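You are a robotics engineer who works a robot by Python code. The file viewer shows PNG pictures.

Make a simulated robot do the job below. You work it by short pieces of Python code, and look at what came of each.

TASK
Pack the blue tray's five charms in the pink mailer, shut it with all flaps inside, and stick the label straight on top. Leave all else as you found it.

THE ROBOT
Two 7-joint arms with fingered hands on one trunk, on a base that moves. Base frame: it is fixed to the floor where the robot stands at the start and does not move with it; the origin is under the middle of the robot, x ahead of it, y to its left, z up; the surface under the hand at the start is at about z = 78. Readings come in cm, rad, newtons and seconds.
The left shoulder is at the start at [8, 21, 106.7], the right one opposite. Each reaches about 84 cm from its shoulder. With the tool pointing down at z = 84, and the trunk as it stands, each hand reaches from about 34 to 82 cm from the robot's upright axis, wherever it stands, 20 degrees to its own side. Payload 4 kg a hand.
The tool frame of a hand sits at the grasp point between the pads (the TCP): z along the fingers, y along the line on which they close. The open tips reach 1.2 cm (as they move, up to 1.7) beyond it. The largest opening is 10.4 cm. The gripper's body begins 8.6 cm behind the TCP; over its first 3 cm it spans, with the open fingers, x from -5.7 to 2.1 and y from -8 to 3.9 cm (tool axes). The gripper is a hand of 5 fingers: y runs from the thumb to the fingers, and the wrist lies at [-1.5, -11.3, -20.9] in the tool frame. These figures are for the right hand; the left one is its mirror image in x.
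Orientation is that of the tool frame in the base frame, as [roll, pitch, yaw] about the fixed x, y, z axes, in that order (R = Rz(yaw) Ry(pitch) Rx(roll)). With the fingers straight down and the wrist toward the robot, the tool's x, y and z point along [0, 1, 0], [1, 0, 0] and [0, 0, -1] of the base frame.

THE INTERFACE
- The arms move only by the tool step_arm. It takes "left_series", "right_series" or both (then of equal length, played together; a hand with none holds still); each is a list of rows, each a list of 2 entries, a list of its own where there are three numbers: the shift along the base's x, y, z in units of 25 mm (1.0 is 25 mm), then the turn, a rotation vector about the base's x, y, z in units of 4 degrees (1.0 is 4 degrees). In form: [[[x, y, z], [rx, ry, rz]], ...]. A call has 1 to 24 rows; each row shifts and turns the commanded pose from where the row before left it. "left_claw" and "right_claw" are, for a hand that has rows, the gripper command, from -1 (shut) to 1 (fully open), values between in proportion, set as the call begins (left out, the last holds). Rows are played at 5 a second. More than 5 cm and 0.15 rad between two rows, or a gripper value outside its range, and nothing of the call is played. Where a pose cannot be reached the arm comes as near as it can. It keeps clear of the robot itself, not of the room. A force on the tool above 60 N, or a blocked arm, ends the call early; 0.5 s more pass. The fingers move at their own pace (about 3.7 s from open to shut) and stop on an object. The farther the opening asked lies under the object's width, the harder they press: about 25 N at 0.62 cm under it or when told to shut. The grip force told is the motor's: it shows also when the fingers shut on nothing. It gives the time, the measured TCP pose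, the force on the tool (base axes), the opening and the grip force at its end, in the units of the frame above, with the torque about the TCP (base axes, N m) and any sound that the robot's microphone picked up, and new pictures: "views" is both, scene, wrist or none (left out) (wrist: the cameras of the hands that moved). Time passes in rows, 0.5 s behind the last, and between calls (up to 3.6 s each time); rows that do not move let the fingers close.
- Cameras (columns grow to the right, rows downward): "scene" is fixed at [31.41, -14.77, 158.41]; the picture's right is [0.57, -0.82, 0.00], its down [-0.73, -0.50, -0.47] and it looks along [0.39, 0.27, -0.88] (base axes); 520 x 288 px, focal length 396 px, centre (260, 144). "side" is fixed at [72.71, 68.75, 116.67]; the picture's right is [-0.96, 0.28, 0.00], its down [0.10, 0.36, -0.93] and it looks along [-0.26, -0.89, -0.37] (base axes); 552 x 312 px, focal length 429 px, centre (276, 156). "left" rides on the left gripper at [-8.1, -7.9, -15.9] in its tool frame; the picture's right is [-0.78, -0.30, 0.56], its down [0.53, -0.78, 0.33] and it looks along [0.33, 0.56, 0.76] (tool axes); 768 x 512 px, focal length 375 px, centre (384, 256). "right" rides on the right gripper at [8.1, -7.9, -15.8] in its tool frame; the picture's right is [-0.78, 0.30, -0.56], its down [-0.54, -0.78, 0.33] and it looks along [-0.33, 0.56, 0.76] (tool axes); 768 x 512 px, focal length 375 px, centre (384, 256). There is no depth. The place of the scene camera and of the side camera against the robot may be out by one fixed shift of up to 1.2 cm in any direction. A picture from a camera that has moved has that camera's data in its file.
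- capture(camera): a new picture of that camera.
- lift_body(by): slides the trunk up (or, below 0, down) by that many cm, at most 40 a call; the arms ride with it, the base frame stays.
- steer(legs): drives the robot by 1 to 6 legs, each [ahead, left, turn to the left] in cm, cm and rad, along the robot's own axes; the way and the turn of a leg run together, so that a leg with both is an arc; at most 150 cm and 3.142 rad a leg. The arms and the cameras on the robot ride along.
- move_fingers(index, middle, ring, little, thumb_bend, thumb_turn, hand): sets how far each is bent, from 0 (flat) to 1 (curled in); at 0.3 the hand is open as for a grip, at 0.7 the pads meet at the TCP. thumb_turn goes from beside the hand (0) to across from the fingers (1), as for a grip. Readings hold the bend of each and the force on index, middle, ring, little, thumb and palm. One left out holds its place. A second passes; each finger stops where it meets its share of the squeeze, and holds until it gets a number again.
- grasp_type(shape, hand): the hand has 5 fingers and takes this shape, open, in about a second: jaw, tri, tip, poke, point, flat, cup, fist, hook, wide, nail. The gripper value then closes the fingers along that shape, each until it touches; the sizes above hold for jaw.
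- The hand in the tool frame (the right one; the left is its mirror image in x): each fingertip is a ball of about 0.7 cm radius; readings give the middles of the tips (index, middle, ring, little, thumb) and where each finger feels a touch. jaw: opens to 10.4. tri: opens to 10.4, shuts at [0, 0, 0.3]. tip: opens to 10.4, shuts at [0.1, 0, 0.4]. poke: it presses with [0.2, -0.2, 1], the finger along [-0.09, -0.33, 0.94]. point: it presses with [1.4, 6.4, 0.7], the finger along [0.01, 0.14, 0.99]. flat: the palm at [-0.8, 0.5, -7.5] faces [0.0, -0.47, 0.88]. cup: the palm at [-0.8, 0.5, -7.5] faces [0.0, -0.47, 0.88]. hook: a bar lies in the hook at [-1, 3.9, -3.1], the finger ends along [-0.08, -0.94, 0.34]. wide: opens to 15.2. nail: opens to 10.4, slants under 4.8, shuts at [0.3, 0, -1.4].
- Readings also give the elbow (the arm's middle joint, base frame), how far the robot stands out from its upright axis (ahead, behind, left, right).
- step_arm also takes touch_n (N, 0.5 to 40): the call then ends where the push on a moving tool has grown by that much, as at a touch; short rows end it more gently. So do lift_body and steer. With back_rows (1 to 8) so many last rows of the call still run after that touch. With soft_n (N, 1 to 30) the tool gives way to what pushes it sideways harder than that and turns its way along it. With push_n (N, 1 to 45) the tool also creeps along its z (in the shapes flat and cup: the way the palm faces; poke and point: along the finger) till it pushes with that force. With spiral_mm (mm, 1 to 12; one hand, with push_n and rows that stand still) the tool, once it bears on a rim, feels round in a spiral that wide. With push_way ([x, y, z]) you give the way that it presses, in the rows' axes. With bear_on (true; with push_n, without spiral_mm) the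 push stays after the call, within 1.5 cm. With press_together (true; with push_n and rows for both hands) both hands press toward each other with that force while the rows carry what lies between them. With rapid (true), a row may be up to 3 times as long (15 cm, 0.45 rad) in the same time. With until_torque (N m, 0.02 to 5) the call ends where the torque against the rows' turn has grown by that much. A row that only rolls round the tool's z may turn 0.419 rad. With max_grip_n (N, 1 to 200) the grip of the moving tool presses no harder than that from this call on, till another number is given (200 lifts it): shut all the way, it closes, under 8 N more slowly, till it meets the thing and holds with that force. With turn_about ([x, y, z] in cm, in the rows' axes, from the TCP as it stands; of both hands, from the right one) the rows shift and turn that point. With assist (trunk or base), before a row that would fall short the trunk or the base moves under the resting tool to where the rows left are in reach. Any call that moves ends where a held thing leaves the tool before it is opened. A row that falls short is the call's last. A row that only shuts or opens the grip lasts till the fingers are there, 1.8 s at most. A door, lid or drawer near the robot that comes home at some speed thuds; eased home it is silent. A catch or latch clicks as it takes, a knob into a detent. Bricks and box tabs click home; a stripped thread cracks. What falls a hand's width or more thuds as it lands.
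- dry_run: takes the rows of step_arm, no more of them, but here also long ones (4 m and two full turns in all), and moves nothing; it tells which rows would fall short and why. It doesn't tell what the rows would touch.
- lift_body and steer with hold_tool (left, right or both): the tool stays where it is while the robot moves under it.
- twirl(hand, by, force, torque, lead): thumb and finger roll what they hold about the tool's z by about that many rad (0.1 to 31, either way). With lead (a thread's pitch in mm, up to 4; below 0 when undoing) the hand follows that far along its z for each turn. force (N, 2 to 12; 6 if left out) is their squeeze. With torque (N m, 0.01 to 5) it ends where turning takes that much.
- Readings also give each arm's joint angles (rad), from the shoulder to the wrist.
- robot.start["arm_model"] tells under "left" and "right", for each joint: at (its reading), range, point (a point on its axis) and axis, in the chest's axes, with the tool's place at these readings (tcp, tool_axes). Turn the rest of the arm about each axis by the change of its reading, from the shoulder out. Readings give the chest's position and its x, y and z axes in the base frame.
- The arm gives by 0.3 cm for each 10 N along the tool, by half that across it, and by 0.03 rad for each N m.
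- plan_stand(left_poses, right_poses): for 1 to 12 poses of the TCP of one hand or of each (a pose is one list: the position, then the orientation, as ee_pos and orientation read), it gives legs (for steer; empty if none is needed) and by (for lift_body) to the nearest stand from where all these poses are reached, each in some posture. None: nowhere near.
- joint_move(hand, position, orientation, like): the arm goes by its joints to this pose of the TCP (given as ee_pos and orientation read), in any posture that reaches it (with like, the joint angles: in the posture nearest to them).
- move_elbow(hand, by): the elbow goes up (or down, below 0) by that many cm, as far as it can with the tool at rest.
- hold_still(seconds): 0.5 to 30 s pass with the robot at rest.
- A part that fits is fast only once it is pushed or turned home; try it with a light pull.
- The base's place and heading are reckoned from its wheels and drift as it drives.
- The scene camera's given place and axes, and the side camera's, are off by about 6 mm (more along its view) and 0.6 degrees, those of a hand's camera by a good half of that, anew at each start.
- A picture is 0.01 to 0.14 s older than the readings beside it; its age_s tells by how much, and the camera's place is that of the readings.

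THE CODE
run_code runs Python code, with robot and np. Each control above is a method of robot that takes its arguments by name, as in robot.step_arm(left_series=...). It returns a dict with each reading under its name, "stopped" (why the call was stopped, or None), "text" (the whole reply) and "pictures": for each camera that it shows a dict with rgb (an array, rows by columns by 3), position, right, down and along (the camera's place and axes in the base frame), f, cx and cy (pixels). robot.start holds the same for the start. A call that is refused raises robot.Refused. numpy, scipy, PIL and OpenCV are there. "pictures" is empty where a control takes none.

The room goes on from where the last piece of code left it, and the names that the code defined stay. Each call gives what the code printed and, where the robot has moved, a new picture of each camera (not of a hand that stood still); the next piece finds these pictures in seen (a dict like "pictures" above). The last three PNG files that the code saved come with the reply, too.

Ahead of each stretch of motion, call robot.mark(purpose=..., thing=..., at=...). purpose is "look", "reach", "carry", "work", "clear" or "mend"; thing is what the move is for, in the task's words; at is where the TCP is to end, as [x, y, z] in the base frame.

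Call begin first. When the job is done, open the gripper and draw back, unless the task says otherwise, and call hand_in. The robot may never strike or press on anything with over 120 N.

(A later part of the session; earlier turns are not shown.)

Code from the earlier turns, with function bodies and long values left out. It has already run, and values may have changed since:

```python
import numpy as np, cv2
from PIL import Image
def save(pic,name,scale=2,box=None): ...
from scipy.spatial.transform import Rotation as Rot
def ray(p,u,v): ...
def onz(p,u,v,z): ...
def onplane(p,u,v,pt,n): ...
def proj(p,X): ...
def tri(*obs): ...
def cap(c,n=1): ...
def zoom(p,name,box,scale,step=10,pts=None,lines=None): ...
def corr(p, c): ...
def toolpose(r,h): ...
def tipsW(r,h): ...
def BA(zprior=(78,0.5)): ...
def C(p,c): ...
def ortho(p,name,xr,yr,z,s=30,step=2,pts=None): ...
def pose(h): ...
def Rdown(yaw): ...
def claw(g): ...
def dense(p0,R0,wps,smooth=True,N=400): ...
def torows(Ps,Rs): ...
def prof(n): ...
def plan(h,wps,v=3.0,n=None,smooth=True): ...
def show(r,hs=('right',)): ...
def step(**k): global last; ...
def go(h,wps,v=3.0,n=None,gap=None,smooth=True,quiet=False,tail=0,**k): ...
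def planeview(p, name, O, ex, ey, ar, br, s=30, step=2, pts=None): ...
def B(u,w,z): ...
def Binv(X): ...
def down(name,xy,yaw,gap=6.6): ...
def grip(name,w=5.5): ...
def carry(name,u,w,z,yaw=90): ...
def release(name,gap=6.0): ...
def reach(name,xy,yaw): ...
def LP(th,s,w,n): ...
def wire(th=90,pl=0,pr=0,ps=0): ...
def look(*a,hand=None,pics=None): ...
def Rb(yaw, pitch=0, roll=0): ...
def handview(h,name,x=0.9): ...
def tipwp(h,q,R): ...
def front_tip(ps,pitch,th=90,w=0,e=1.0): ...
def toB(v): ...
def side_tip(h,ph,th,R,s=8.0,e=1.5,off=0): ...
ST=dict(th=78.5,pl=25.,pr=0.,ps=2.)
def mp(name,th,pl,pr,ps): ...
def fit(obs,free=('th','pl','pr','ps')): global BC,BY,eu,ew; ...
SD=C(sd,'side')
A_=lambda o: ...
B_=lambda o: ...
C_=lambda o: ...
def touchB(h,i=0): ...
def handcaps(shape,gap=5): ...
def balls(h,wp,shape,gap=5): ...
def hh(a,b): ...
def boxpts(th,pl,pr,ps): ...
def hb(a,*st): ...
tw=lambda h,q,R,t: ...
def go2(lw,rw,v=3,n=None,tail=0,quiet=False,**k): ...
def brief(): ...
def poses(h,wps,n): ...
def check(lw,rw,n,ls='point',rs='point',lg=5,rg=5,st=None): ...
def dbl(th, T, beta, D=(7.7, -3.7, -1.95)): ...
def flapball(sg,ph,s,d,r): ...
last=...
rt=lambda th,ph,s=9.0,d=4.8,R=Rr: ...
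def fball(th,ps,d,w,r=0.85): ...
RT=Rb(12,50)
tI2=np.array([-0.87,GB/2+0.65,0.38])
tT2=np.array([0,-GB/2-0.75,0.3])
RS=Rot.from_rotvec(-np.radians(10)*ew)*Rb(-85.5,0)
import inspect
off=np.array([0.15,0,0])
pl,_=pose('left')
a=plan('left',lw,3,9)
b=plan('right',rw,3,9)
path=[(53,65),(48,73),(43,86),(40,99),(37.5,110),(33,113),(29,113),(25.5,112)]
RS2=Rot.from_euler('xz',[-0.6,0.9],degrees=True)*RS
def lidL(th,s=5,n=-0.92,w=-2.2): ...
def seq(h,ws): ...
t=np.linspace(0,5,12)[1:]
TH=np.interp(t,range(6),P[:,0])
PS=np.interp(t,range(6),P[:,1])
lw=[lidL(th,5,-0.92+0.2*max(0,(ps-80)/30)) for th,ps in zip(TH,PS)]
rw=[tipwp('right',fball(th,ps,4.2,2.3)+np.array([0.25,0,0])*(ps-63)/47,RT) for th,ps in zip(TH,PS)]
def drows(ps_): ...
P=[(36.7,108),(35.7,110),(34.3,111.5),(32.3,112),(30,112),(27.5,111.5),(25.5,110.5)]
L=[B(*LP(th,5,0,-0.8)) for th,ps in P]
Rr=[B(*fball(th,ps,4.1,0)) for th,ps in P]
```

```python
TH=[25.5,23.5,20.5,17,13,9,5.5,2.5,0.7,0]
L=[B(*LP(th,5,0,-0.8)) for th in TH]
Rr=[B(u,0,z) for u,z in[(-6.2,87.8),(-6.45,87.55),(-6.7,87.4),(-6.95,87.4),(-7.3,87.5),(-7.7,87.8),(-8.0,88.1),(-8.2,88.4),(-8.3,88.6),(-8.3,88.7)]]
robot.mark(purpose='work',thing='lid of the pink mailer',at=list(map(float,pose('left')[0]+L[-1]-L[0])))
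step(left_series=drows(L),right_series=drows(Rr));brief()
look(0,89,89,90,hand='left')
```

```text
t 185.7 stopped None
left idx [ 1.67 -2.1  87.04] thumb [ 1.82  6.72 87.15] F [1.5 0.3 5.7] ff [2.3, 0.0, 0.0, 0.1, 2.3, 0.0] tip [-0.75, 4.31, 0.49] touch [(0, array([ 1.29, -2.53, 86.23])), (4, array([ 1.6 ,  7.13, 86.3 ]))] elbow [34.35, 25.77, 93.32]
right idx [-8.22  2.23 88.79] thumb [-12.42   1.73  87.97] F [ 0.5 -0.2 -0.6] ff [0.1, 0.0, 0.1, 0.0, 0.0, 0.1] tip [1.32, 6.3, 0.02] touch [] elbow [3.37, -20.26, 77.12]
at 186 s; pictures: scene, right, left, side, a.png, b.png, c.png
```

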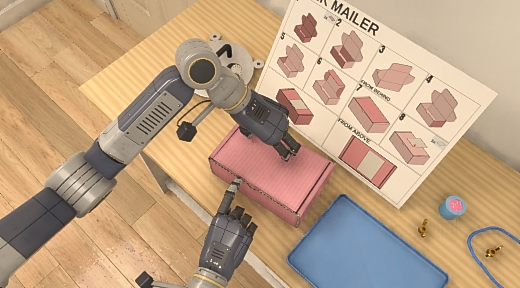

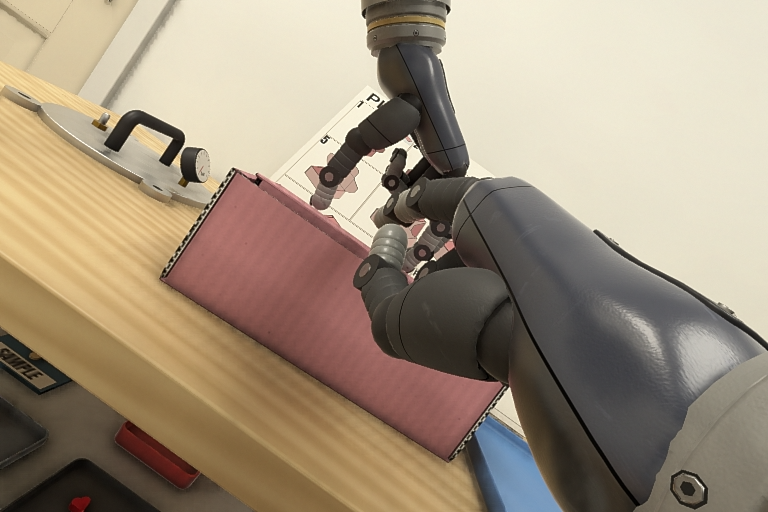

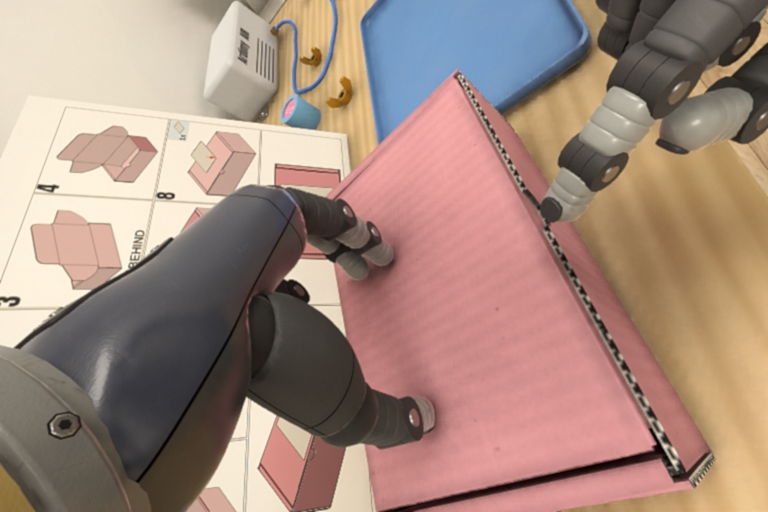

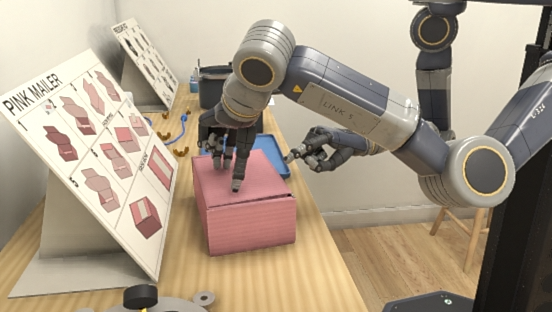

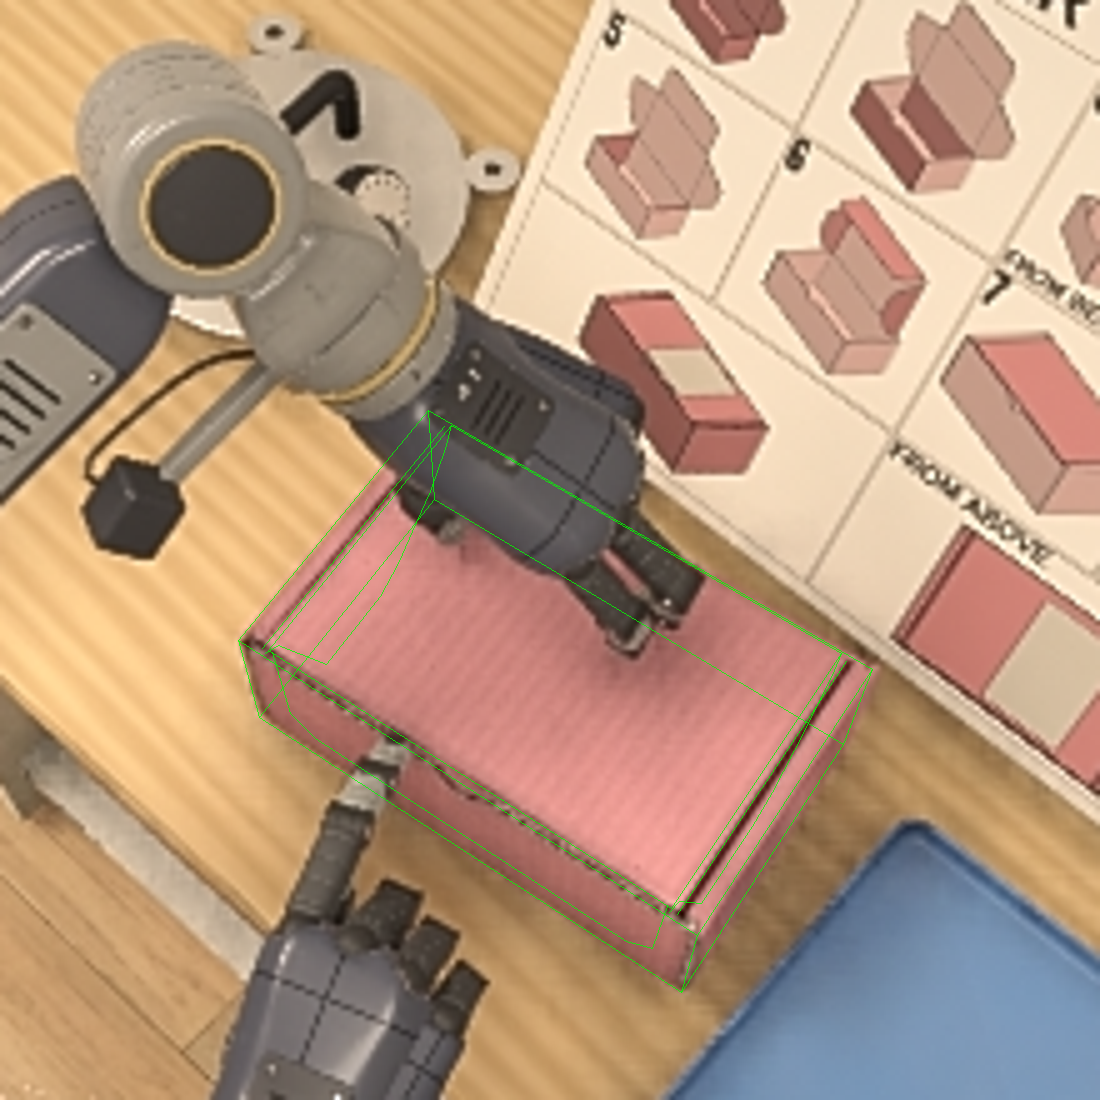

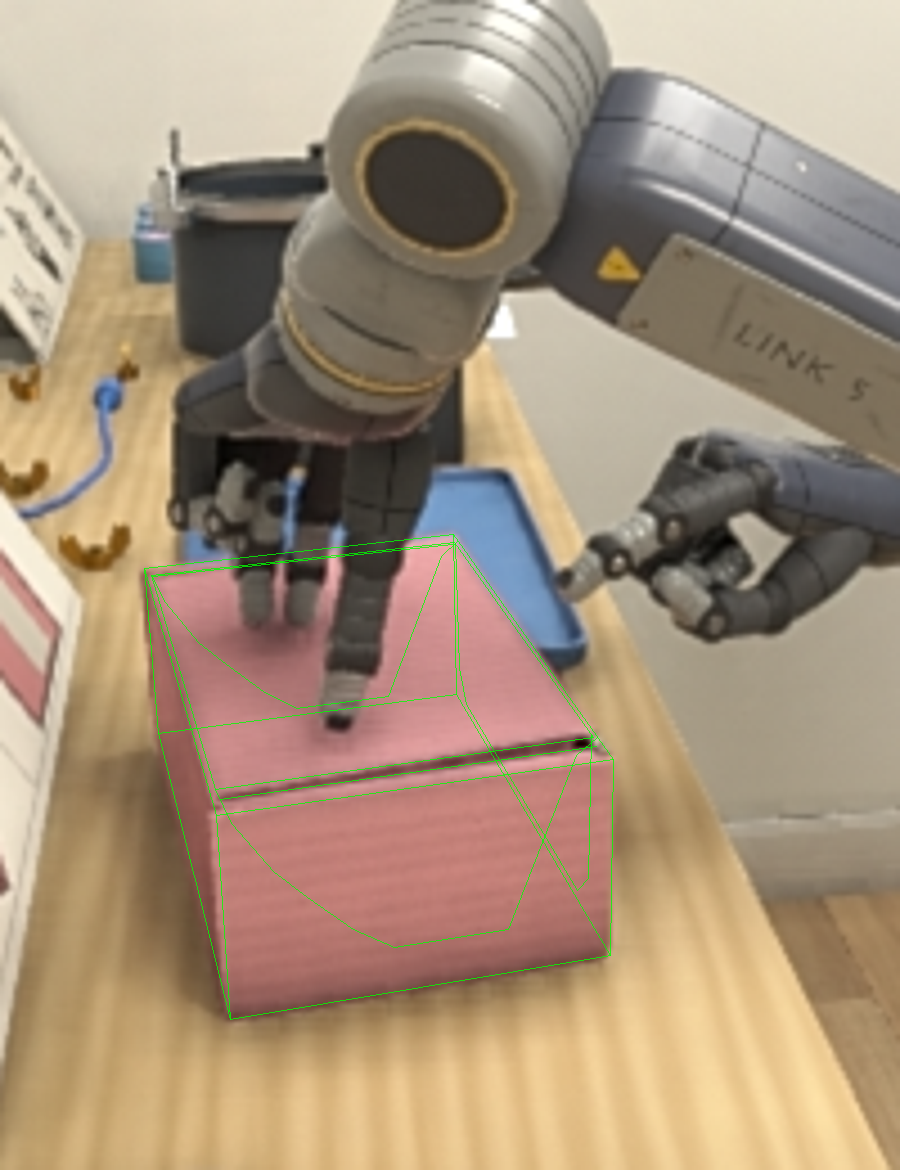

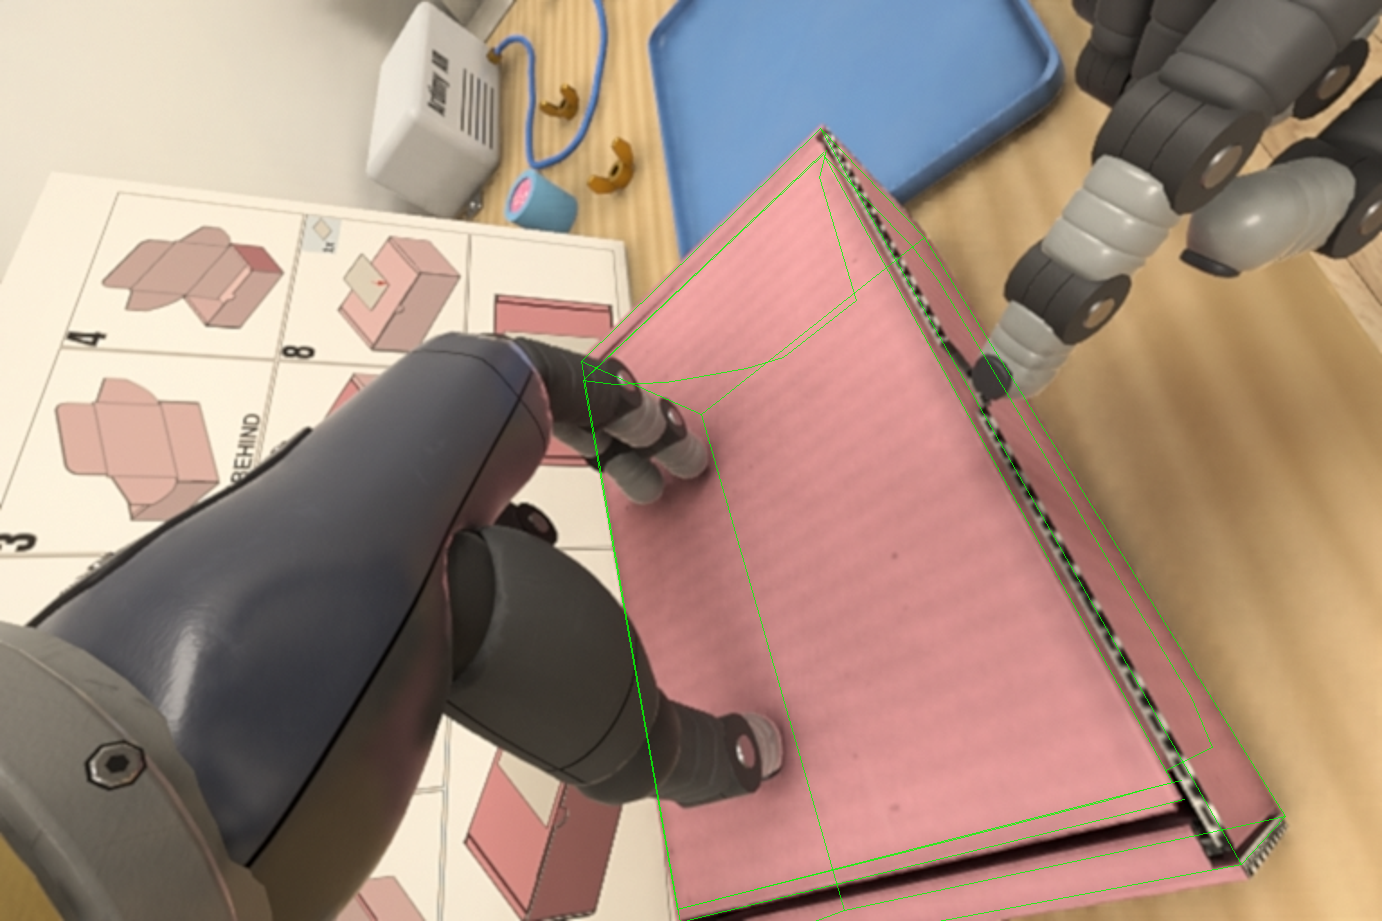

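```python
p,R=pose('left')
robot.mark(purpose='work',thing='lid of the pink mailer',at=list(map(float,p+[0,0,-0.3])))
step(left_series=[[[0.01,0,-0.04],[0,0,0]]]*3,touch_n=5);brief()
zoom(C(cap('side',3),'side'),'b.png',(180,130,320,270),7,0)
zoom(C(cap('right',2),'right'),'c.png',(150,130,420,350),4,0)
zoom(C(cap('left',2),'left'),'a.png',(300,0,768,512),2.2,0)
```

```text
t 186.6 stopped None
left idx [ 1.58 -2.14 86.75] thumb [ 1.81  6.68 86.94] F [0.8 0.3 5. ] ff [2.6, 0.1, 0.0, 0.0, 2.4, 0.1] tip [-0.84, 4.3, 0.55] touch [(0, array([ 1.33, -2.56, 86.03])), (4, array([ 1.52,  7.03, 86.09]))] elbow [34.18, 26.02, 93.29]
right idx [-8.22  2.23 88.79] thumb [-12.42   1.73  87.97] F [-0.2 -0.3 -0.7] ff [0.0, 0.0, 0.0, 0.0, 0.1, 0.0] tip [1.32, 6.3, 0.02] touch [] elbow [3.37, -20.26, 77.12]
at 187 s; pictures: scene, side, b.png, c.png, a.png
```

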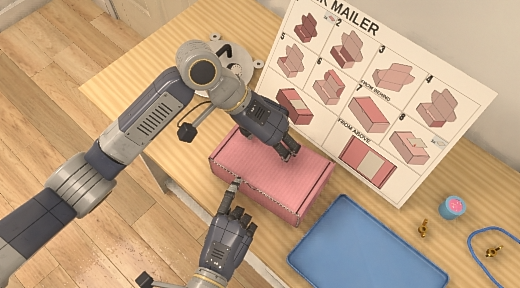

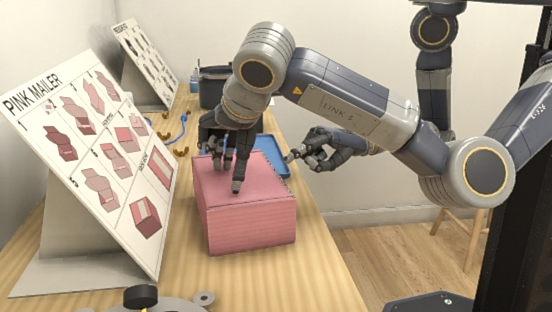

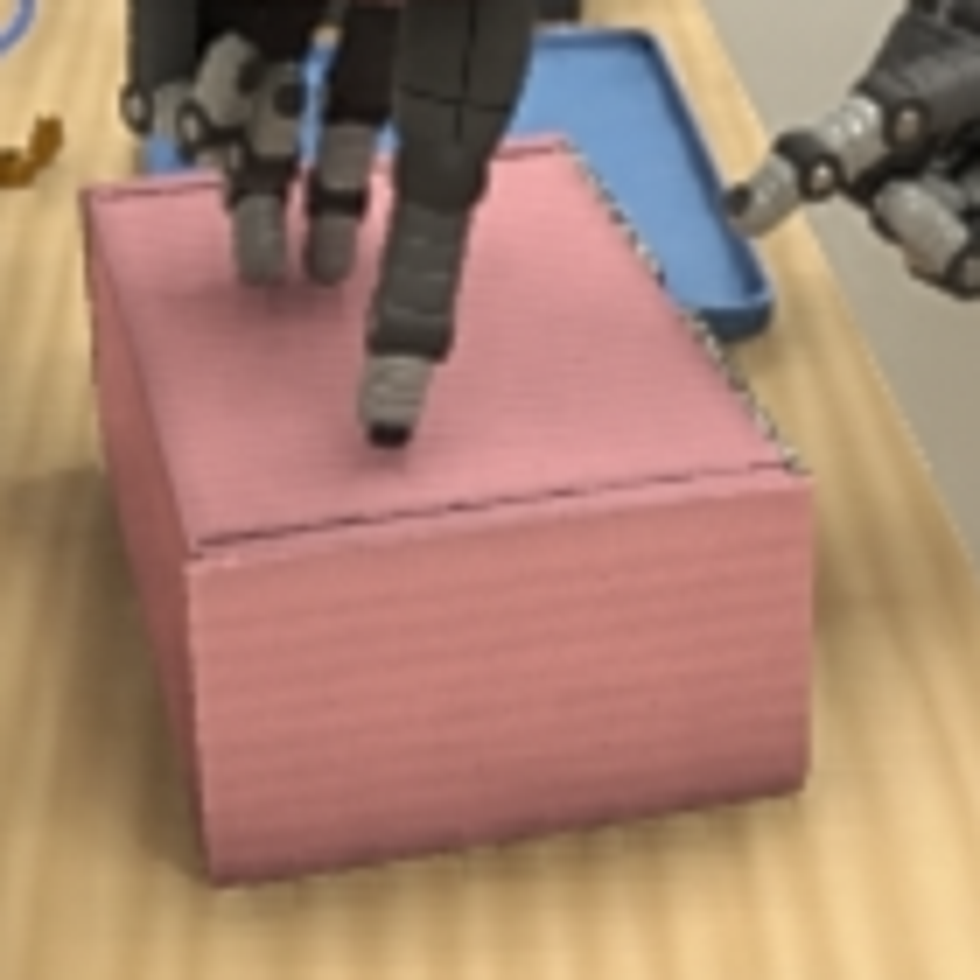

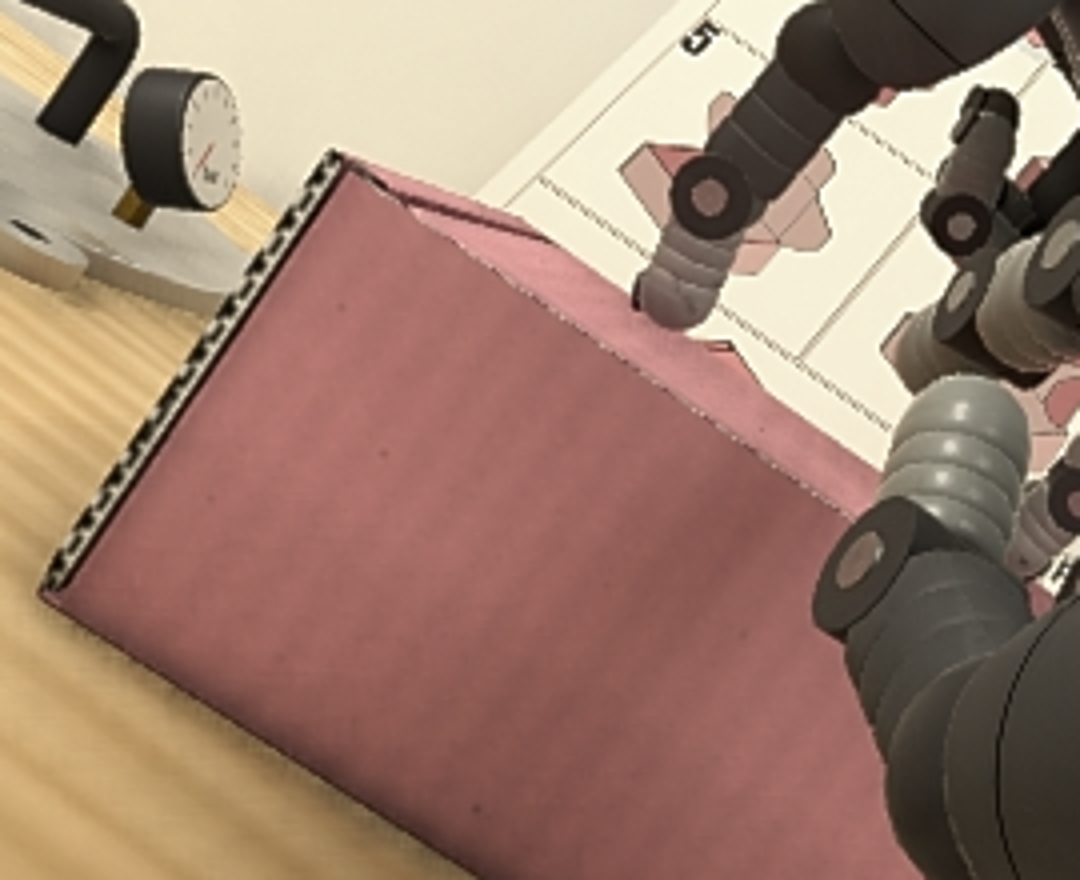

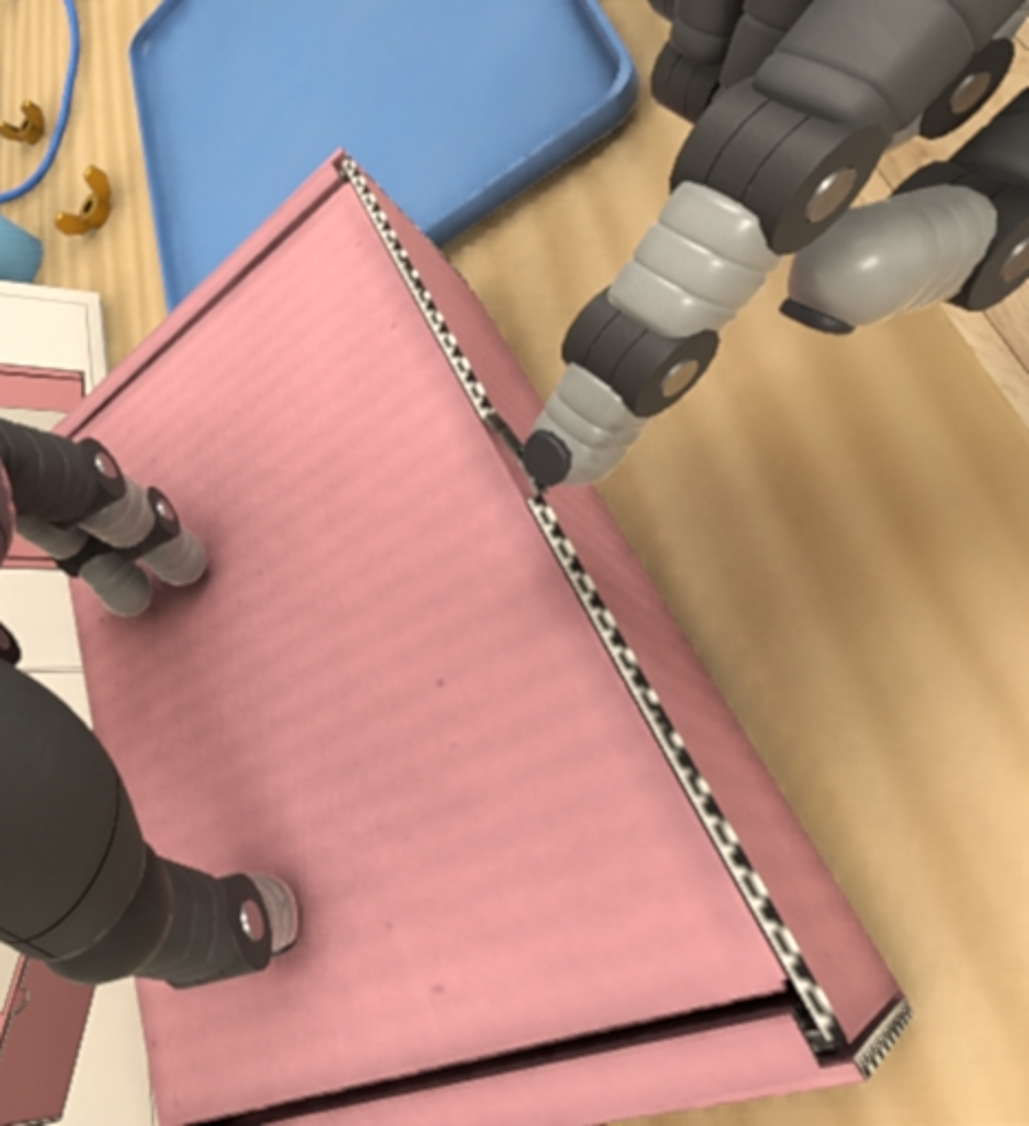

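```python
p,R=pose('left')
robot.mark(purpose='clear',thing='lid of the pink mailer',at=list(map(float,p+[0,0,1.6])))
step(left_series=[[[0,0,d/2.5],[0,0,0]] for d in(0.3,0.6,0.7)]);brief()
zoom(C(cap('side',3),'side'),'b.png',(180,130,320,270),7,0)
zoom(C(cap('right',2),'right'),'c.png',(150,130,420,350),4,0)
```

```text
t 187.8 stopped None
left idx [ 1.49 -2.22 88.24] thumb [ 1.59  6.79 88.3 ] F [-0.2  0.7  0.5] ff [0.0, 0.0, 0.0, 0.0, 0.0, 0.0] tip [-0.89, 4.43, 0.36] touch [] elbow [34.75, 26.32, 93.82]
right idx [-8.2   2.21 88.79] thumb [-12.4    1.72  87.97] F [-1.1  0.   0.7] ff [0.0, 0.0, 0.0, 0.0, 0.0, 0.1] tip [1.32, 6.3, 0.02] touch [] elbow [3.37, -20.26, 77.12]
at 188 s; pictures: scene, left, side, b.png, c.png
```

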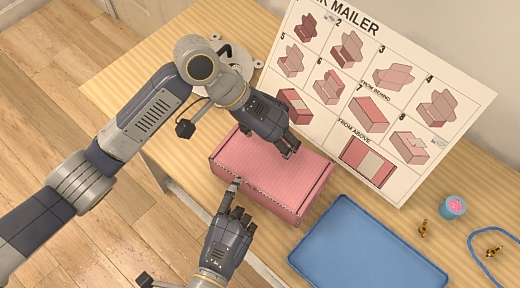

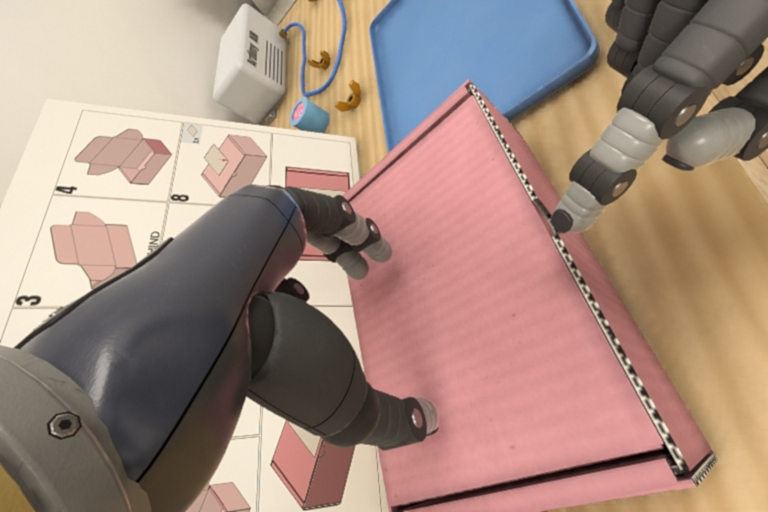

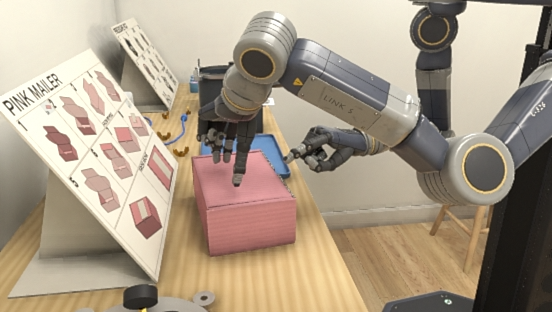

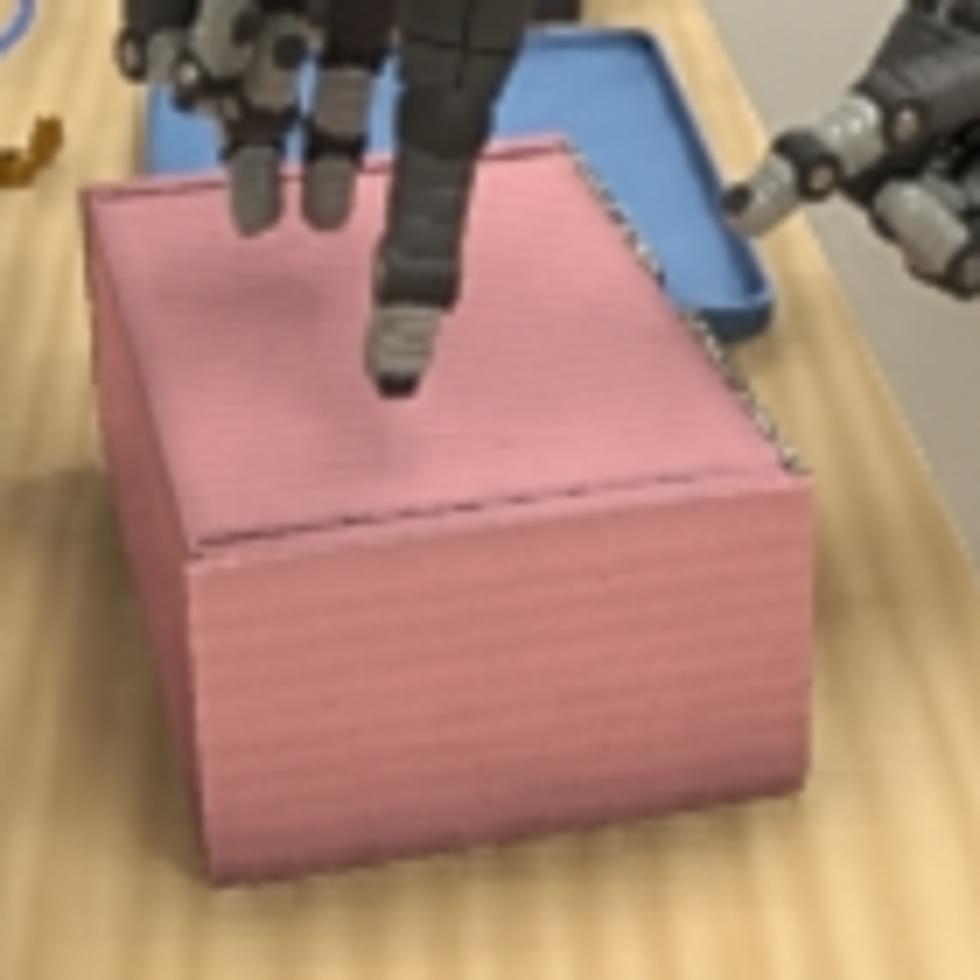

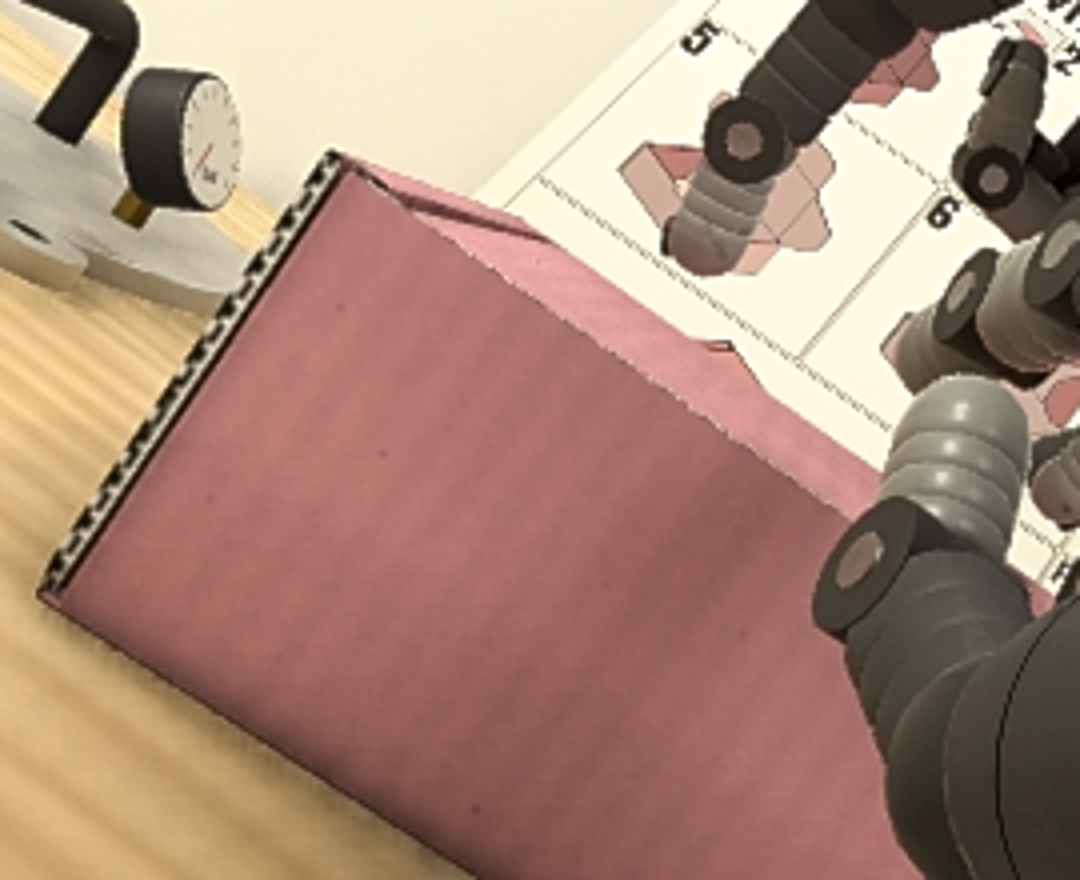

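```python
ST.update(th=-1,pl=90,pr=90,ps=90)
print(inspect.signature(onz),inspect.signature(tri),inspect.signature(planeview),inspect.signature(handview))
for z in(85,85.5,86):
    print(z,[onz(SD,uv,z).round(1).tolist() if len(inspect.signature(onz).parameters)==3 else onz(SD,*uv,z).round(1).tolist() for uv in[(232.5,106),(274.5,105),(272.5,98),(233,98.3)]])
def Rw(yaw,pitch): return Rot.from_euler('z',yaw,degrees=True)*Rot.from_euler('y',-pitch,degrees=True)*Rdown(0)
G=np.array([41.8,-46.2,85.5]);d=Rw(-10,90).apply([0,0,1])
wps=[(np.array([43,-8,88]),Rw(7,55)),(np.array([37.5,-28,90]),Rw(-5,68)),(G-6*d+[0,2,0.5],Rw(-10,86)),(G-3*d,Rw(-10,90)),(G,Rw(-10,90))]
print(robot.dry_run(right_series=plan('right',wps,4,20))['text'])
print([l for l in last['text'].split('\n') if 'stand' in l or 'chest' in l])
```

```text
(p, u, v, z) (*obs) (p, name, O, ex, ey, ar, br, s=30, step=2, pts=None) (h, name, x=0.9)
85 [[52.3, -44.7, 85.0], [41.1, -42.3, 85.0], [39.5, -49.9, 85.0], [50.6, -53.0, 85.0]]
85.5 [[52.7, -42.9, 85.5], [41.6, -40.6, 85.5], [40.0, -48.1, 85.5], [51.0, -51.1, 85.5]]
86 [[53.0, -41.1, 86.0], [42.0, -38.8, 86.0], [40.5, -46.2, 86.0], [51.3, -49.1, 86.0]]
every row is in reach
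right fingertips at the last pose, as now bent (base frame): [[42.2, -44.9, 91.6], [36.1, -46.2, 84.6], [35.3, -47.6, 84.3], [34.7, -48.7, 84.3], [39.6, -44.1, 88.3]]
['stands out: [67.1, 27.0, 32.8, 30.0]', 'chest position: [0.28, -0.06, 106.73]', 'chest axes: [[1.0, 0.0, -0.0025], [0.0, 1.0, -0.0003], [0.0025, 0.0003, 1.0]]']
at 188 s; pictures: scene, side
```

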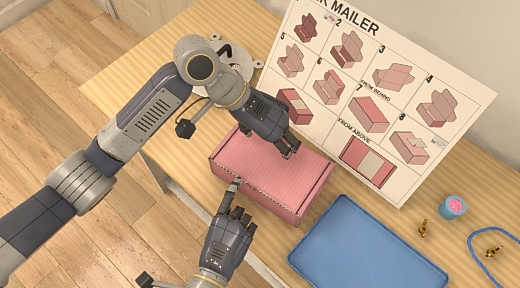

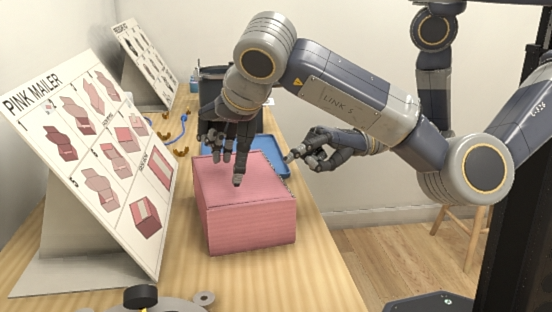

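```python
print('stool feet',onz(SD,430,236,0),onz(SD,467,273,0))
print(last['right_elbow'],pose('right')[0])
RL=Rot.from_euler('z',-85,degrees=True)*Rdown(0)
RL=Rot.from_euler('y',-3,degrees=True)*RL
lw=[(B(4.2,4.0,95),RL)]
rw=[(np.array([43.5,-7,87.5]),Rw(7,53)),(np.array([37.5,-26,90.5]),Rw(-4,63))]
print(robot.dry_run(left_series=plan('left',lw,4,12),right_series=plan('right',rw,4,12))['text'])
check(lw,rw,6,ls='tri',lg=7.4)
```

```text
stool feet [-50.28 -85.01   0.  ] [-48.24 -55.34   0.  ]
[3.37, -20.26, 77.12] [48.32  2.75 83.96]
every row is in reach
left fingertips at the last pose, as now bent (base frame): [[63.9, 2.2, 94.6], [65.7, 2.3, 94.7], [66.6, 7.5, 100.8], [67.8, 7.7, 101.4], [64.2, 11.1, 94.7]]
right fingertips at the last pose, as now bent (base frame): [[40.6, -24.9, 95.9], [32.1, -26.7, 92.3], [31.4, -28.1, 92.3], [31.0, -29.3, 92.5], [36.7, -24.3, 94.2]]
1 L {} R {} hh 9.5 zmin 87.8 85.0
2 L {} R {} hh 11.8 zmin 88.9 86.4
3 L {} R {} hh 18.0 zmin 90.6 87.1
4 L {} R {} hh 25.8 zmin 92.3 86.8
5 L {} R {} hh 31.1 zmin 93.4 86.3
6 L {} R {} hh 33.5 zmin 93.9 85.9
at 188 s; pictures: scene, side
```

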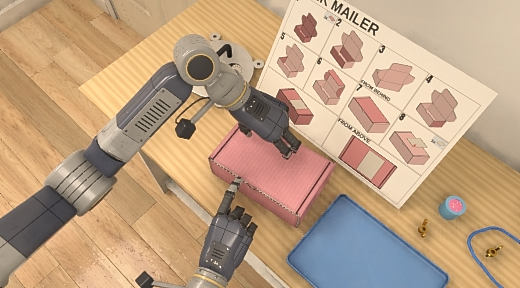

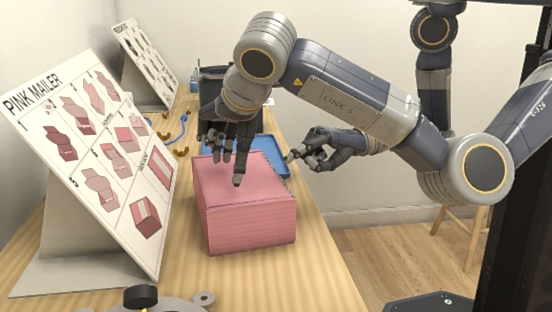

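```python
robot.mark(purpose='reach',thing='label',at=[42.0,-45.0,85.5])
go2(lw,rw,n=11,left_claw=claw(3.0))
last=robot.grasp_type(shape='tri',hand='right')
show(last,('left','right'))
LA=cap('right',3);LS=cap('side',6);LL_=cap('left',3)
zoom(LA,'a.png',(0,0,768,512),1.8,0)
zoom(LS,'b.png',(200,80,300,150),12,10)
```

```text
t 190.6 stopped None
left idx [ 3.47  1.49 94.56] thumb [ 3.99  6.04 94.66] F [ 0.1 -0.9 -0.8] ff [0.1, 0.0, 0.1, 0.0, 0.0, 0.0] tip [-0.94, 2.21, 0.41] touch [] elbow [37.29, 24.1, 102.27]
right idx [-19.67 -27.42  95.86] thumb [-23.59 -26.79  94.15] F [ 0.2 -0.2 -0.3] ff [0.0, 0.0, 0.0, 0.0, 0.0, 0.0] tip [1.32, 6.3, 0.02] touch [] elbow [-15.55, -20.48, 88.33]
t 191.5 stopped: None
left pos [64.45, 6.49, 94.98] ori [3.136, -0.053, 0.083] F [0.5, 0.4, -0.2] gap 2.88 grip 0.0 ff [0.1, 0.1, 0.1, 0.0, 0.1, 0.0]
   tips [[-0.94, 2.21, 0.41], [0.87, 2.19, 0.44], [2.48, -0.79, -5.56], [3.61, -0.71, -6.19], [-0.05, -2.28, 0.34]] elbow [37.29, 24.1, 102.27] q [0.075, 1.485, -0.469, 0.565, 1.127, -1.702, -1.14]
right pos [37.61, -25.91, 90.27] ori [2.047, -0.001, 1.505] F [-0.6, -0.4, 0.7] gap 9.53 grip 0.1 ff [0.0, 0.1, 0.0, 0.0, 0.1, 0.1]
   tips [[0.9, 5.55, 0.35], [-0.92, 5.07, 0.5], [-2.52, -0.78, -5.63], [-3.54, -0.94, -6.3], [0.19, -5.43, 0.33]] elbow [-15.77, -20.65, 88.39] q [-0.002, -0.852, 0.291, 2.388, -0.398, 0.227, 0.627]
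at 192 s; pictures: scene, right, left, side, a.png, b.png
```

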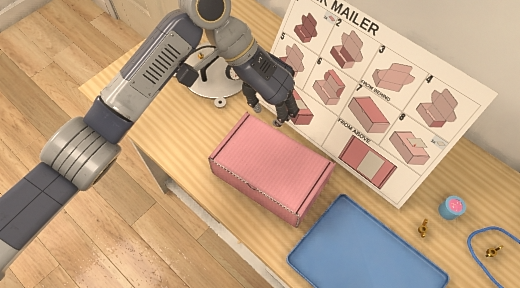

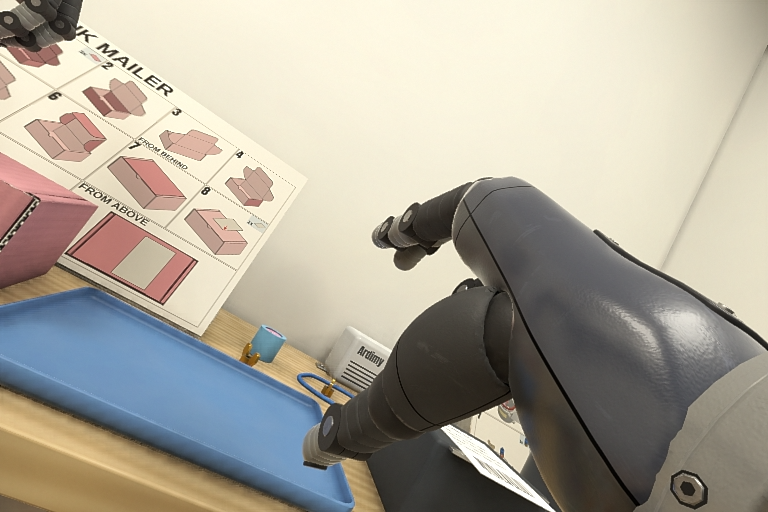

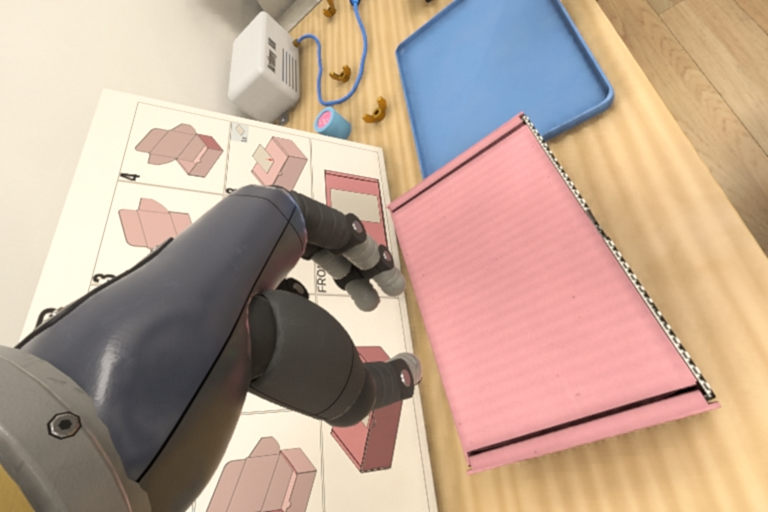

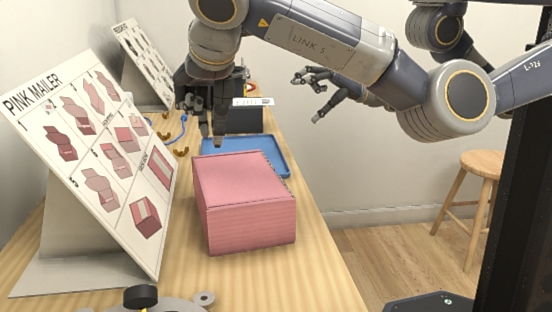

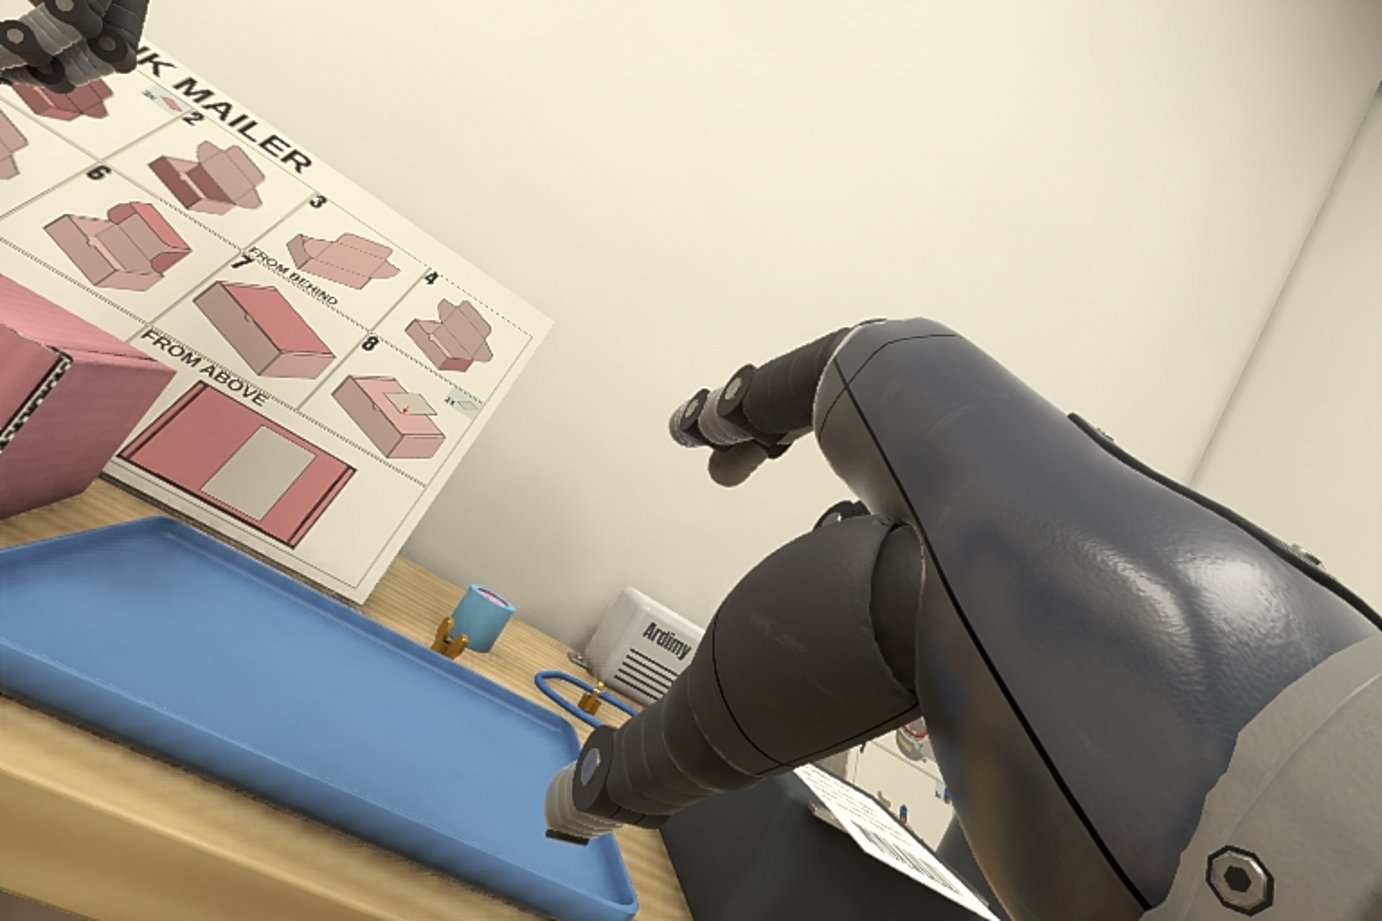

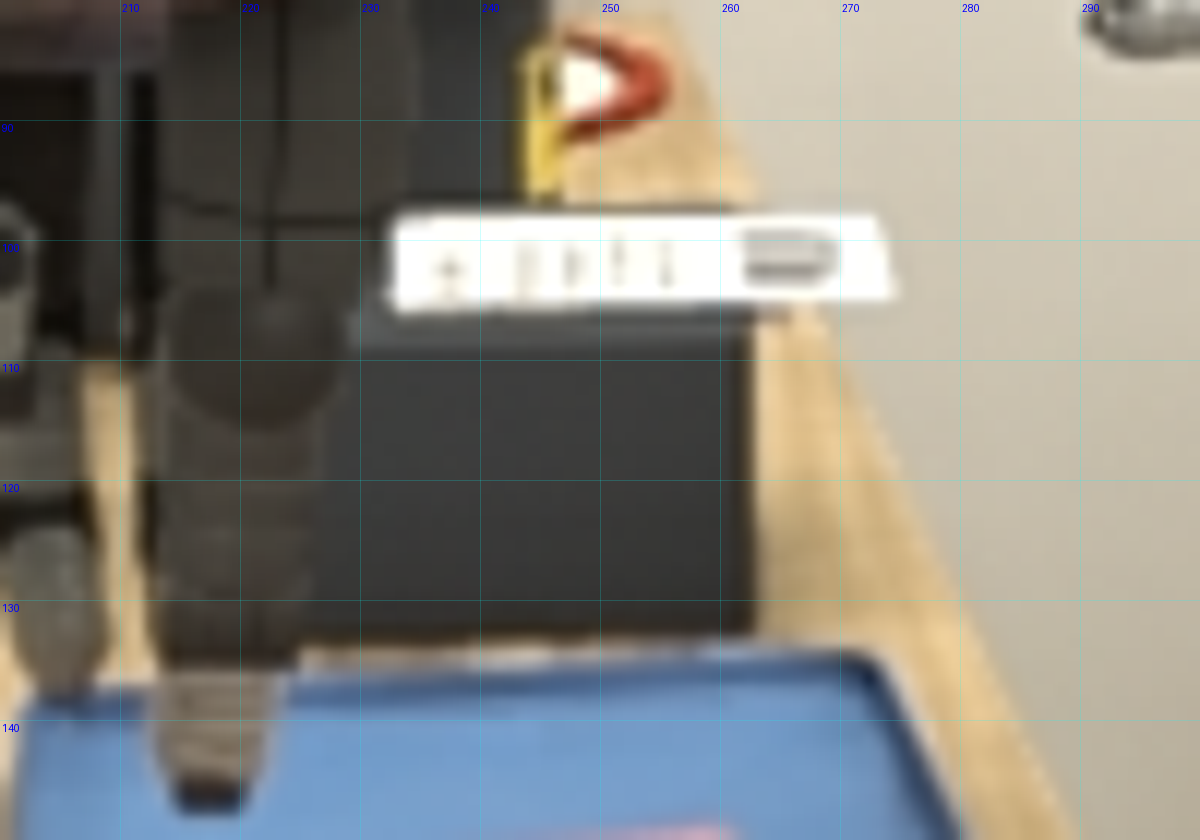

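```python
src=np.float32([(120,455),(202,381),(356,470),(293,547)])/1.8
dst=np.float32([(0,13.36),(0,0),(21.9,0),(21.9,13.36)])*30+[200,250]
H=cv2.getPerspectiveTransform(src-0.5,dst.astype(np.float32))
Image.fromarray(cv2.warpPerspective(LA['rgb'],H,(1050,800),flags=cv2.INTER_CUBIC)).save('a.png')
q=cv2.perspectiveTransform(np.float32([[(201,487),(264,426),(316,456),(257,521)]])/1.8-0.5,H)[0];print((q-[200,250])/30)
zoom(LA,'b.png',(420,400,570,512),9,10)
zoom(LA,'c.png',(0,0,320,340),3.6,0)
```

```text
[[ 8.99 12.17]
 [ 9.29  1.13]
 [16.72  1.14]
 [16.55 12.61]]
at 192 s; pictures: a.png, b.png, c.png
```

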